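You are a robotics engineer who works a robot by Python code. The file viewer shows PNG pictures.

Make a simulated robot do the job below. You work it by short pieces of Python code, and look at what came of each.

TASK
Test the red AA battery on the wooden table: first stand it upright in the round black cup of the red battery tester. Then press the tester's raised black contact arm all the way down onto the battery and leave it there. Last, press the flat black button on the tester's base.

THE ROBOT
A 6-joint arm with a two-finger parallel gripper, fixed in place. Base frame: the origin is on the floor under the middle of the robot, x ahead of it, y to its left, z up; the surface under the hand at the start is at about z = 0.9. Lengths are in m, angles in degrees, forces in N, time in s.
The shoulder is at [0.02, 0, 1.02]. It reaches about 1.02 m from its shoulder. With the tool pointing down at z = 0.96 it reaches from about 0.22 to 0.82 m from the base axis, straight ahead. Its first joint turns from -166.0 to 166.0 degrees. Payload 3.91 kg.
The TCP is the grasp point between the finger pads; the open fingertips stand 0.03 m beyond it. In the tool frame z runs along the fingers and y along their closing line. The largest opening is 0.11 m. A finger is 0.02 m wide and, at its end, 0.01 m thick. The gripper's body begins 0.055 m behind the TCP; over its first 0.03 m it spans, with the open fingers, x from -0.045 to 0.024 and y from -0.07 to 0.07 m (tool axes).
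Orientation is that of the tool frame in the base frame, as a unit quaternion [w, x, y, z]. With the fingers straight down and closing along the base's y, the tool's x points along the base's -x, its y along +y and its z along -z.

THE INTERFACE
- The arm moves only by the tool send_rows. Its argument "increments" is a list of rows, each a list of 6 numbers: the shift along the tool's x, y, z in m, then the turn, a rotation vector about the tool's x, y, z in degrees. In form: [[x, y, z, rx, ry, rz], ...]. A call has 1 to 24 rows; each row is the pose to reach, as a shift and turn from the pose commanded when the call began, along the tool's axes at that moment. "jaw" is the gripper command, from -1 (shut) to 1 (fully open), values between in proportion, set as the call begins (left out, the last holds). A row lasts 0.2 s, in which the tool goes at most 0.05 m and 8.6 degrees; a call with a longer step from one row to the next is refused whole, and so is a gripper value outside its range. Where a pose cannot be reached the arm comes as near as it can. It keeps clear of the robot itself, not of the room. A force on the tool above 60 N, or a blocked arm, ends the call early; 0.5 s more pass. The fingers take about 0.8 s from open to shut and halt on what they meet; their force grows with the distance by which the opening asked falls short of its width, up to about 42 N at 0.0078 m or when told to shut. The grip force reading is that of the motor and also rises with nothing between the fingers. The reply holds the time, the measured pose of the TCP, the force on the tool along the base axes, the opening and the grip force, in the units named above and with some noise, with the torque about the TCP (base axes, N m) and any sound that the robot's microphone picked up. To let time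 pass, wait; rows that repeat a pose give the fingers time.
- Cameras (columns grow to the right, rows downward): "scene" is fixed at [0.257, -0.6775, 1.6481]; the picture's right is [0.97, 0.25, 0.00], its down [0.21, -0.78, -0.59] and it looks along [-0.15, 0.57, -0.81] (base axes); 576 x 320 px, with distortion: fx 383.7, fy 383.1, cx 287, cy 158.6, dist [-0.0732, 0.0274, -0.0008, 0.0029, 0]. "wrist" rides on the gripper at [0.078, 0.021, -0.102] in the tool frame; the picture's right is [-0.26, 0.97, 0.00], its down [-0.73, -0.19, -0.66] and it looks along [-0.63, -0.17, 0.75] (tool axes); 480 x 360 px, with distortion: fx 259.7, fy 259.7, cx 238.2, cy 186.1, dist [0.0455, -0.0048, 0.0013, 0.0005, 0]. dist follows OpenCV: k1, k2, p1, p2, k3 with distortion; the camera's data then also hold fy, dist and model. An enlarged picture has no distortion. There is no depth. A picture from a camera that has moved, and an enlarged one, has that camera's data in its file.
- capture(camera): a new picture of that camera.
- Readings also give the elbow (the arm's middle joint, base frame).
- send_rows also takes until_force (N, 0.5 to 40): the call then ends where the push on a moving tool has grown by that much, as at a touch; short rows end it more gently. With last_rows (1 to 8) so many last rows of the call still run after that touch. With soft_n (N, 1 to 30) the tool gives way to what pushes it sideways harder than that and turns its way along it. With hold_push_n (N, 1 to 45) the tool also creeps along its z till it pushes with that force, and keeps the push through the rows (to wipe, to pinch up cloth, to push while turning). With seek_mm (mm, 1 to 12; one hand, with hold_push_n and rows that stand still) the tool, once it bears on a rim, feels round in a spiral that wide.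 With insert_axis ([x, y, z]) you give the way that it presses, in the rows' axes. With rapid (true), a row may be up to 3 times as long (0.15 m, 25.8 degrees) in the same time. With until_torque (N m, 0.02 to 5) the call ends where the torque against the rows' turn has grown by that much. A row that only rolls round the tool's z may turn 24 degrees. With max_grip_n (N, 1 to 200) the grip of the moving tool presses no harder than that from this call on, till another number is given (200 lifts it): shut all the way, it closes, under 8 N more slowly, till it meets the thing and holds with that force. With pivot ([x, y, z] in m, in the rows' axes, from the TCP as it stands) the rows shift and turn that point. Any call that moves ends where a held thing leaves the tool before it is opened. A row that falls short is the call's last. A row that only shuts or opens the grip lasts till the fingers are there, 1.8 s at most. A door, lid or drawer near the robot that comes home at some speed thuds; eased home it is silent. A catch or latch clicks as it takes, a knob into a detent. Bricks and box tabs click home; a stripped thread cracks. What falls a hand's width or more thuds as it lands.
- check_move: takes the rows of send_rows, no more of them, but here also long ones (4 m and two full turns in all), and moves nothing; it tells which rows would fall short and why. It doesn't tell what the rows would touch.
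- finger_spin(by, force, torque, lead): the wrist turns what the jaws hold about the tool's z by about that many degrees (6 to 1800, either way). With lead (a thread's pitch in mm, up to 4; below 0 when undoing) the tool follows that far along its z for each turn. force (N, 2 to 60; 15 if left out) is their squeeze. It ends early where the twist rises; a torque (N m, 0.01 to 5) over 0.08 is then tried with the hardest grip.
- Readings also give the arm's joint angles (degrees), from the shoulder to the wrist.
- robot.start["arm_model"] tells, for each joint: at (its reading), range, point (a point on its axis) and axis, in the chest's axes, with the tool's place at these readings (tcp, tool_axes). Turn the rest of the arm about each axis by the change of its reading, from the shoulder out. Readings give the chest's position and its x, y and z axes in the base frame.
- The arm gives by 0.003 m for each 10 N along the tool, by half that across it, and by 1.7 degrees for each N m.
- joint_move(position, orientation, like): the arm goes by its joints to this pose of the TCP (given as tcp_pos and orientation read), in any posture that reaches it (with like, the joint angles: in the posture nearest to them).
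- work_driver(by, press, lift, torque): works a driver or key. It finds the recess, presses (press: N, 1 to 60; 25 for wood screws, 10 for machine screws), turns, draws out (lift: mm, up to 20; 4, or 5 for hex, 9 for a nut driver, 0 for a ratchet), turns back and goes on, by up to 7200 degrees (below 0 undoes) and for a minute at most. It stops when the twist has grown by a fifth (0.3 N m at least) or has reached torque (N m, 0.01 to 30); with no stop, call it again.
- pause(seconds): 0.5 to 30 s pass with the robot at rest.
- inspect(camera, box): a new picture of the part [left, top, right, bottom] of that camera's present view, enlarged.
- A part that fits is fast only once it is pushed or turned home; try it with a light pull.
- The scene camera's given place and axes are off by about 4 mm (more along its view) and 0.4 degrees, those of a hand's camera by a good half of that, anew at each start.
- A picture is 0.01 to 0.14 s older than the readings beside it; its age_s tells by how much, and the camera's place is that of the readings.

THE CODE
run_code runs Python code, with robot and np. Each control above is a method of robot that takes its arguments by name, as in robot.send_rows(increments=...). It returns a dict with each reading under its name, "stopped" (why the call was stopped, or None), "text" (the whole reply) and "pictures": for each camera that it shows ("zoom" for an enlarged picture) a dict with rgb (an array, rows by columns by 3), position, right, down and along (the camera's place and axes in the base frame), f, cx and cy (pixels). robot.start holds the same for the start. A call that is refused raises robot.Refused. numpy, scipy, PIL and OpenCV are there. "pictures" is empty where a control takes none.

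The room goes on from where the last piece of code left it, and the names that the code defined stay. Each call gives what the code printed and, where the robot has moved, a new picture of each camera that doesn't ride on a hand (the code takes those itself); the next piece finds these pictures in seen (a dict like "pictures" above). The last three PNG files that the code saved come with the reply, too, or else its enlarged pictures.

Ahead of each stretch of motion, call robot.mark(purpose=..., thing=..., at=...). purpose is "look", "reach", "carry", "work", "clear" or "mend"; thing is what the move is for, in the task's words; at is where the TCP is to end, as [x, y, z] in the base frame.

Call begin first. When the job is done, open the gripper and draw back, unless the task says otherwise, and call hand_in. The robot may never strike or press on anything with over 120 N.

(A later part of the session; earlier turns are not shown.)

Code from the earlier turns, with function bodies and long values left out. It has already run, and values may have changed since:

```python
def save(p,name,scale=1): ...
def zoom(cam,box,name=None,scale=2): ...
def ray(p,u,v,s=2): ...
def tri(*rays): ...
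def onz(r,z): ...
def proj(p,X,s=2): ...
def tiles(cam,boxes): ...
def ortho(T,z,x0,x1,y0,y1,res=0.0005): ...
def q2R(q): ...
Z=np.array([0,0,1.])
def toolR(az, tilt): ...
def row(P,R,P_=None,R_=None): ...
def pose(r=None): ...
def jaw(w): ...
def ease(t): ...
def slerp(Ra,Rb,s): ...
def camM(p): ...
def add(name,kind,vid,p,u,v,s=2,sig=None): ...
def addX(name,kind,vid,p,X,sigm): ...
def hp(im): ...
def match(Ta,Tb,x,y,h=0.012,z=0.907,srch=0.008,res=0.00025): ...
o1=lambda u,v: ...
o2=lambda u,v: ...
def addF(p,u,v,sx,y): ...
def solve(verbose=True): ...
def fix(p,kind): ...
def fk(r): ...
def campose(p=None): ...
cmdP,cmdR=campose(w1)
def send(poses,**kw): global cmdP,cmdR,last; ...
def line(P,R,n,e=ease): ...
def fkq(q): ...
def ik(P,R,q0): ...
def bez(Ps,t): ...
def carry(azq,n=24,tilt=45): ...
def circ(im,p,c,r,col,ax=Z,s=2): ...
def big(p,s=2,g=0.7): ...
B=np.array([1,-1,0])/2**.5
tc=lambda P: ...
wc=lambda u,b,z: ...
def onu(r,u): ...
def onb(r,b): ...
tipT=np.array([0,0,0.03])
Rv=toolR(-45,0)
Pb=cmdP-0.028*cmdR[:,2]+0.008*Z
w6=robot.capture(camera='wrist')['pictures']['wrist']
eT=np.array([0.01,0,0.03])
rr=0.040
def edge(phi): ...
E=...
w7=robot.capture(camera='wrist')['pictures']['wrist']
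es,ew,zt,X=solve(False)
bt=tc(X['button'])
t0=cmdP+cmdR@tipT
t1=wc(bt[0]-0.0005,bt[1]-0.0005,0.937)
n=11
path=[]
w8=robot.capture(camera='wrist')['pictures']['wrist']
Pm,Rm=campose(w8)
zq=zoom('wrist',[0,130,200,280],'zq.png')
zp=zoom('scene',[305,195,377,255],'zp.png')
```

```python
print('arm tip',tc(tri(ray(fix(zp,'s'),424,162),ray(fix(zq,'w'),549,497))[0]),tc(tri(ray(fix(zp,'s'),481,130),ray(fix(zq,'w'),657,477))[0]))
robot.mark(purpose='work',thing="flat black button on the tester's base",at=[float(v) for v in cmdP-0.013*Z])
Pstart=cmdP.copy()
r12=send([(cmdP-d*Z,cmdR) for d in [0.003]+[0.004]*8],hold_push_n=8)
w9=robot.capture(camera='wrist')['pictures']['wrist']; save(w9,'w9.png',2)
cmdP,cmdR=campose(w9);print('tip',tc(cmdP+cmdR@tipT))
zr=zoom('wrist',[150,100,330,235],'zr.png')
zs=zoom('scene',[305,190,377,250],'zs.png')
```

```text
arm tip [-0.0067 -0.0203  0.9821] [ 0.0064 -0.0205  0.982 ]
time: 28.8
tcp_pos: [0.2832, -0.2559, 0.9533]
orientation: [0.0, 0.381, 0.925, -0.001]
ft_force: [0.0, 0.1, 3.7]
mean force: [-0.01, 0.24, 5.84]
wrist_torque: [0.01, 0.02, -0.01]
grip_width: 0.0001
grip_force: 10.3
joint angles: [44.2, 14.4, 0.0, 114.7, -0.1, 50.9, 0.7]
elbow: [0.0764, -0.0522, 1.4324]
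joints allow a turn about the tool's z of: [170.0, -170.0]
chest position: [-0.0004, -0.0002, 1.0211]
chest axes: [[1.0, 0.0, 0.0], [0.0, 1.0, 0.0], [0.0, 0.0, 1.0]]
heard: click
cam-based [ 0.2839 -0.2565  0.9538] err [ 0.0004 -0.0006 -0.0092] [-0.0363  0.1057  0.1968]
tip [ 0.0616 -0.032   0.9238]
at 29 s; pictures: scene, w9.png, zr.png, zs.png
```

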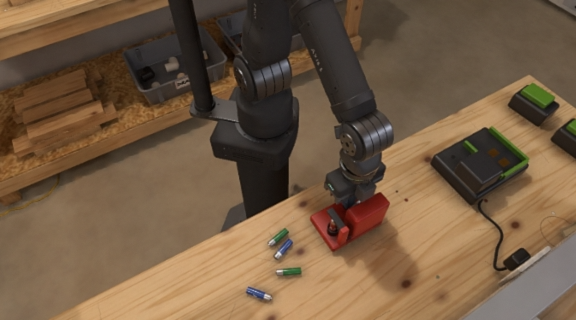

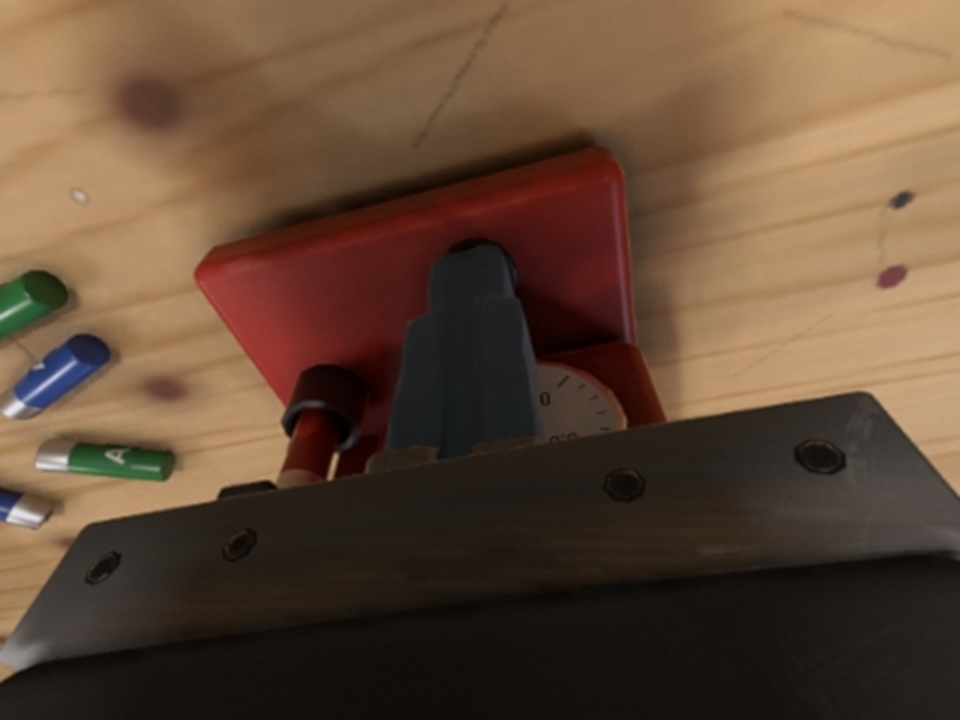

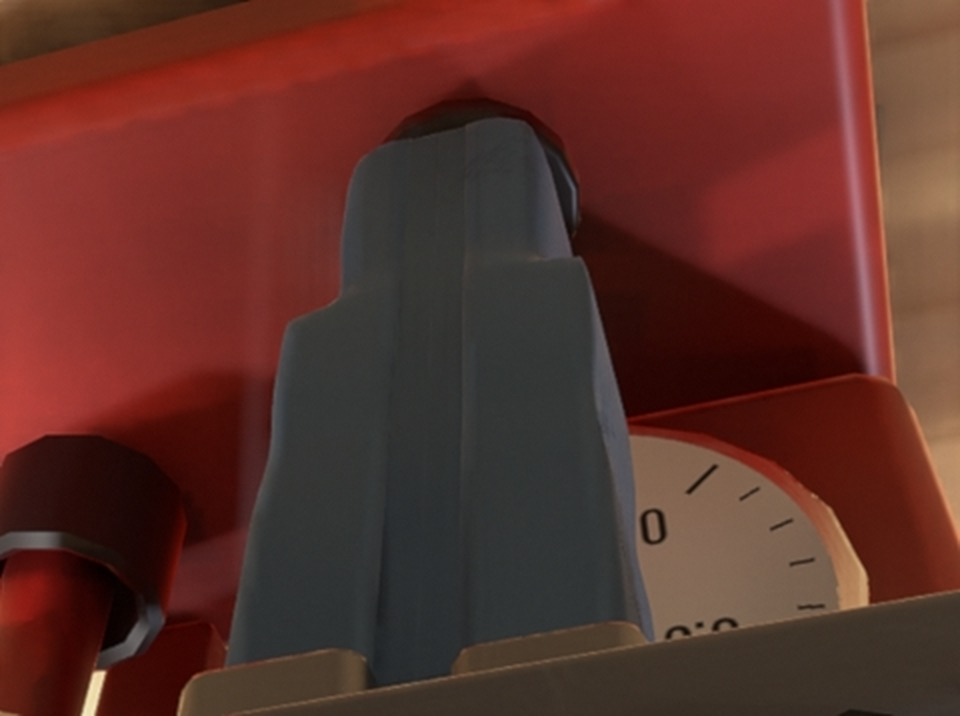

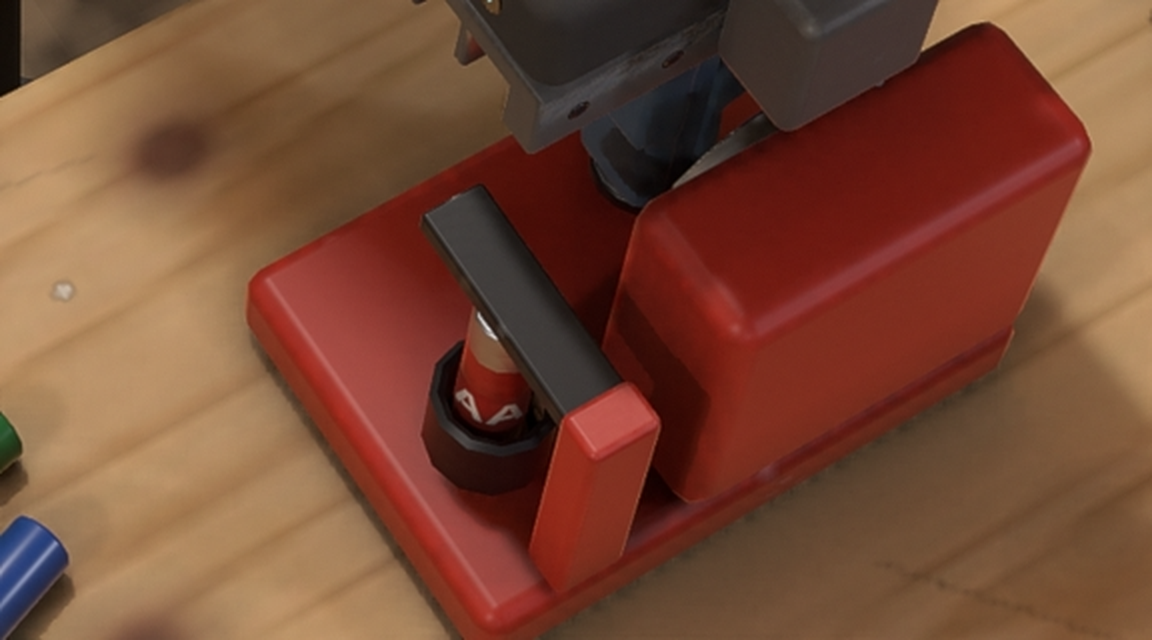

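```python
Pmid=cmdP+0.08*Z-0.012*B;Pend=cmdP+0.18*Z-0.04*B
robot.mark(purpose='clear',thing='red battery tester',at=[float(v) for v in Pend])
P_=cmdP.copy()
r13=send([(bez([P_,P_+0.04*Z,Pmid],s),cmdR) for s in (0.12,0.38,0.69,1.0)])
zt1=zoom('wrist',[100,40,340,220],'zt1.png')
r14=send(line(Pend,cmdR,5,e=lambda t:np.sin(t*np.pi/2)),jaw=1)
w10=robot.capture(camera='wrist')['pictures']['wrist']
zu=zoom('wrist',[120,10,320,160],'zu.png')
zv=zoom('scene',[225,180,405,310],'zv.png')
```

```text
time: 30.1
tcp_pos: [0.2742, -0.2474, 1.0314]
orientation: [0.001, 0.381, 0.925, -0.001]
ft_force: [0.1, -0.4, 0.0]
wrist_torque: [0.0, 0.01, -0.01]
grip_width: 0.0001
grip_force: 10.6
joint angles: [44.2, 5.5, 0.0, 111.0, -0.1, 63.5, 0.7]
elbow: [0.0232, -0.0071, 1.4405]
joints allow a turn about the tool's z of: [170.0, -170.0]
chest position: [-0.0004, -0.0002, 1.0211]
chest axes: [[1.0, 0.0, 0.0], [0.0, 1.0, 0.0], [0.0, 0.0, 1.0]]
cam-based [ 0.2728 -0.2477  1.0312] err [-0.0025  0.0003 -0.0026] [ 0.0646 -0.1412  0.0129]
time: 31.4
tcp_pos: [0.2549, -0.2275, 1.1312]
orientation: [0.001, 0.381, 0.925, 0.002]
ft_force: [-0.1, -0.5, 0.7]
wrist_torque: [-0.04, -0.02, -0.01]
grip_width: 0.1093
grip_force: 0.0
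joint angles: [44.3, -4.4, 0.0, 104.5, 0.2, 79.9, 0.5]
elbow: [-0.023, 0.0447, 1.4395]
joints allow a turn about the tool's z of: [170.0, -170.0]
chest position: [-0.0004, -0.0002, 1.0211]
chest axes: [[1.0, 0.0, 0.0], [0.0, 1.0, 0.0], [0.0, 0.0, 1.0]]
cam-based [ 0.2543 -0.2301  1.1322] err [-0.0013 -0.0019 -0.0016] [ 0.2368 -0.2818  0.0018]
at 31 s; pictures: scene, zt1.png, zu.png, zv.png
```

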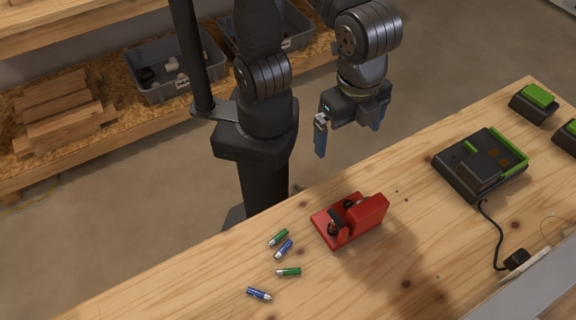

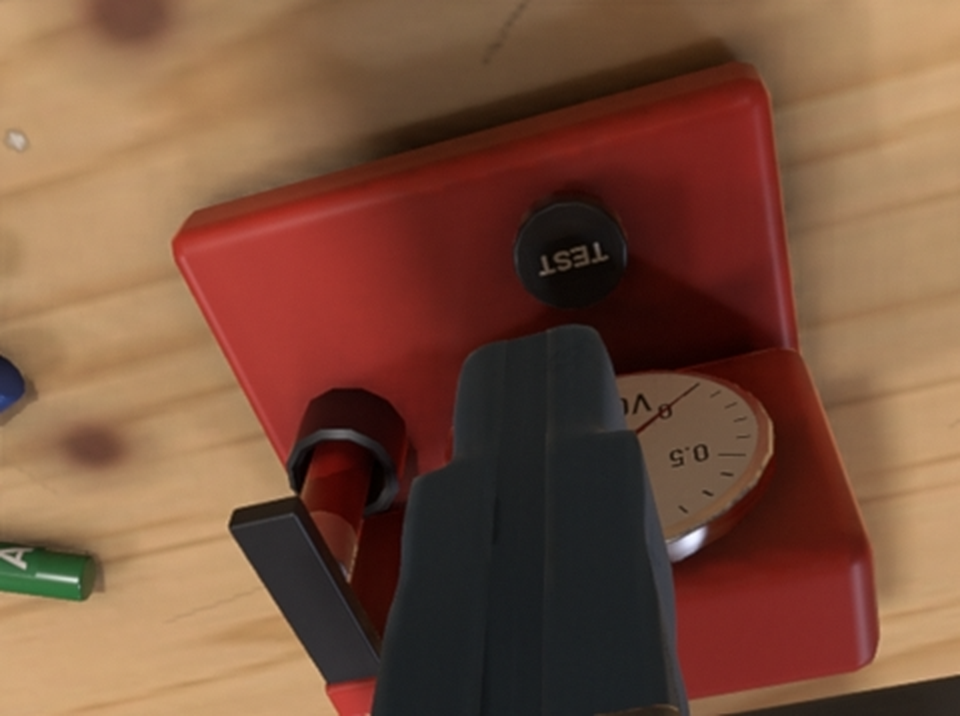

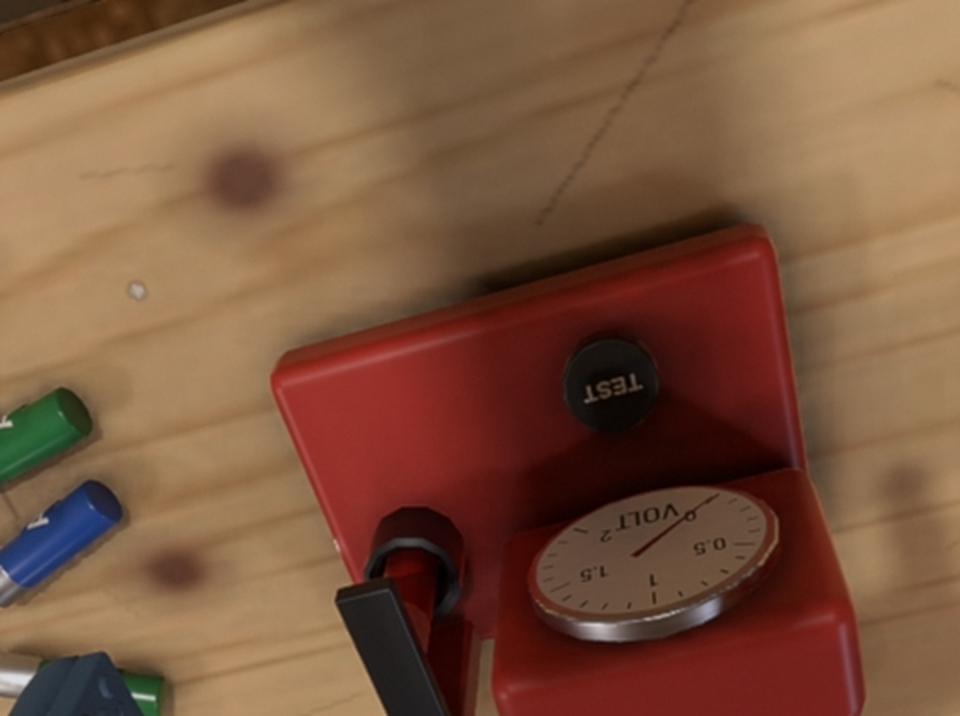

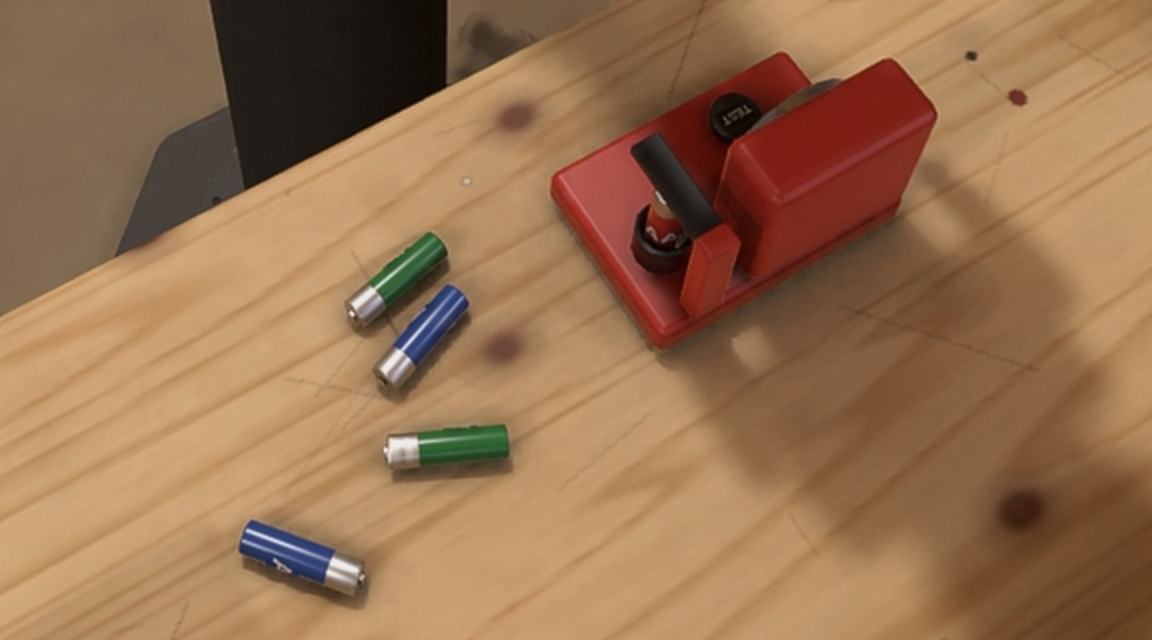

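Request:
hand_in()

```text
Handed in.
```

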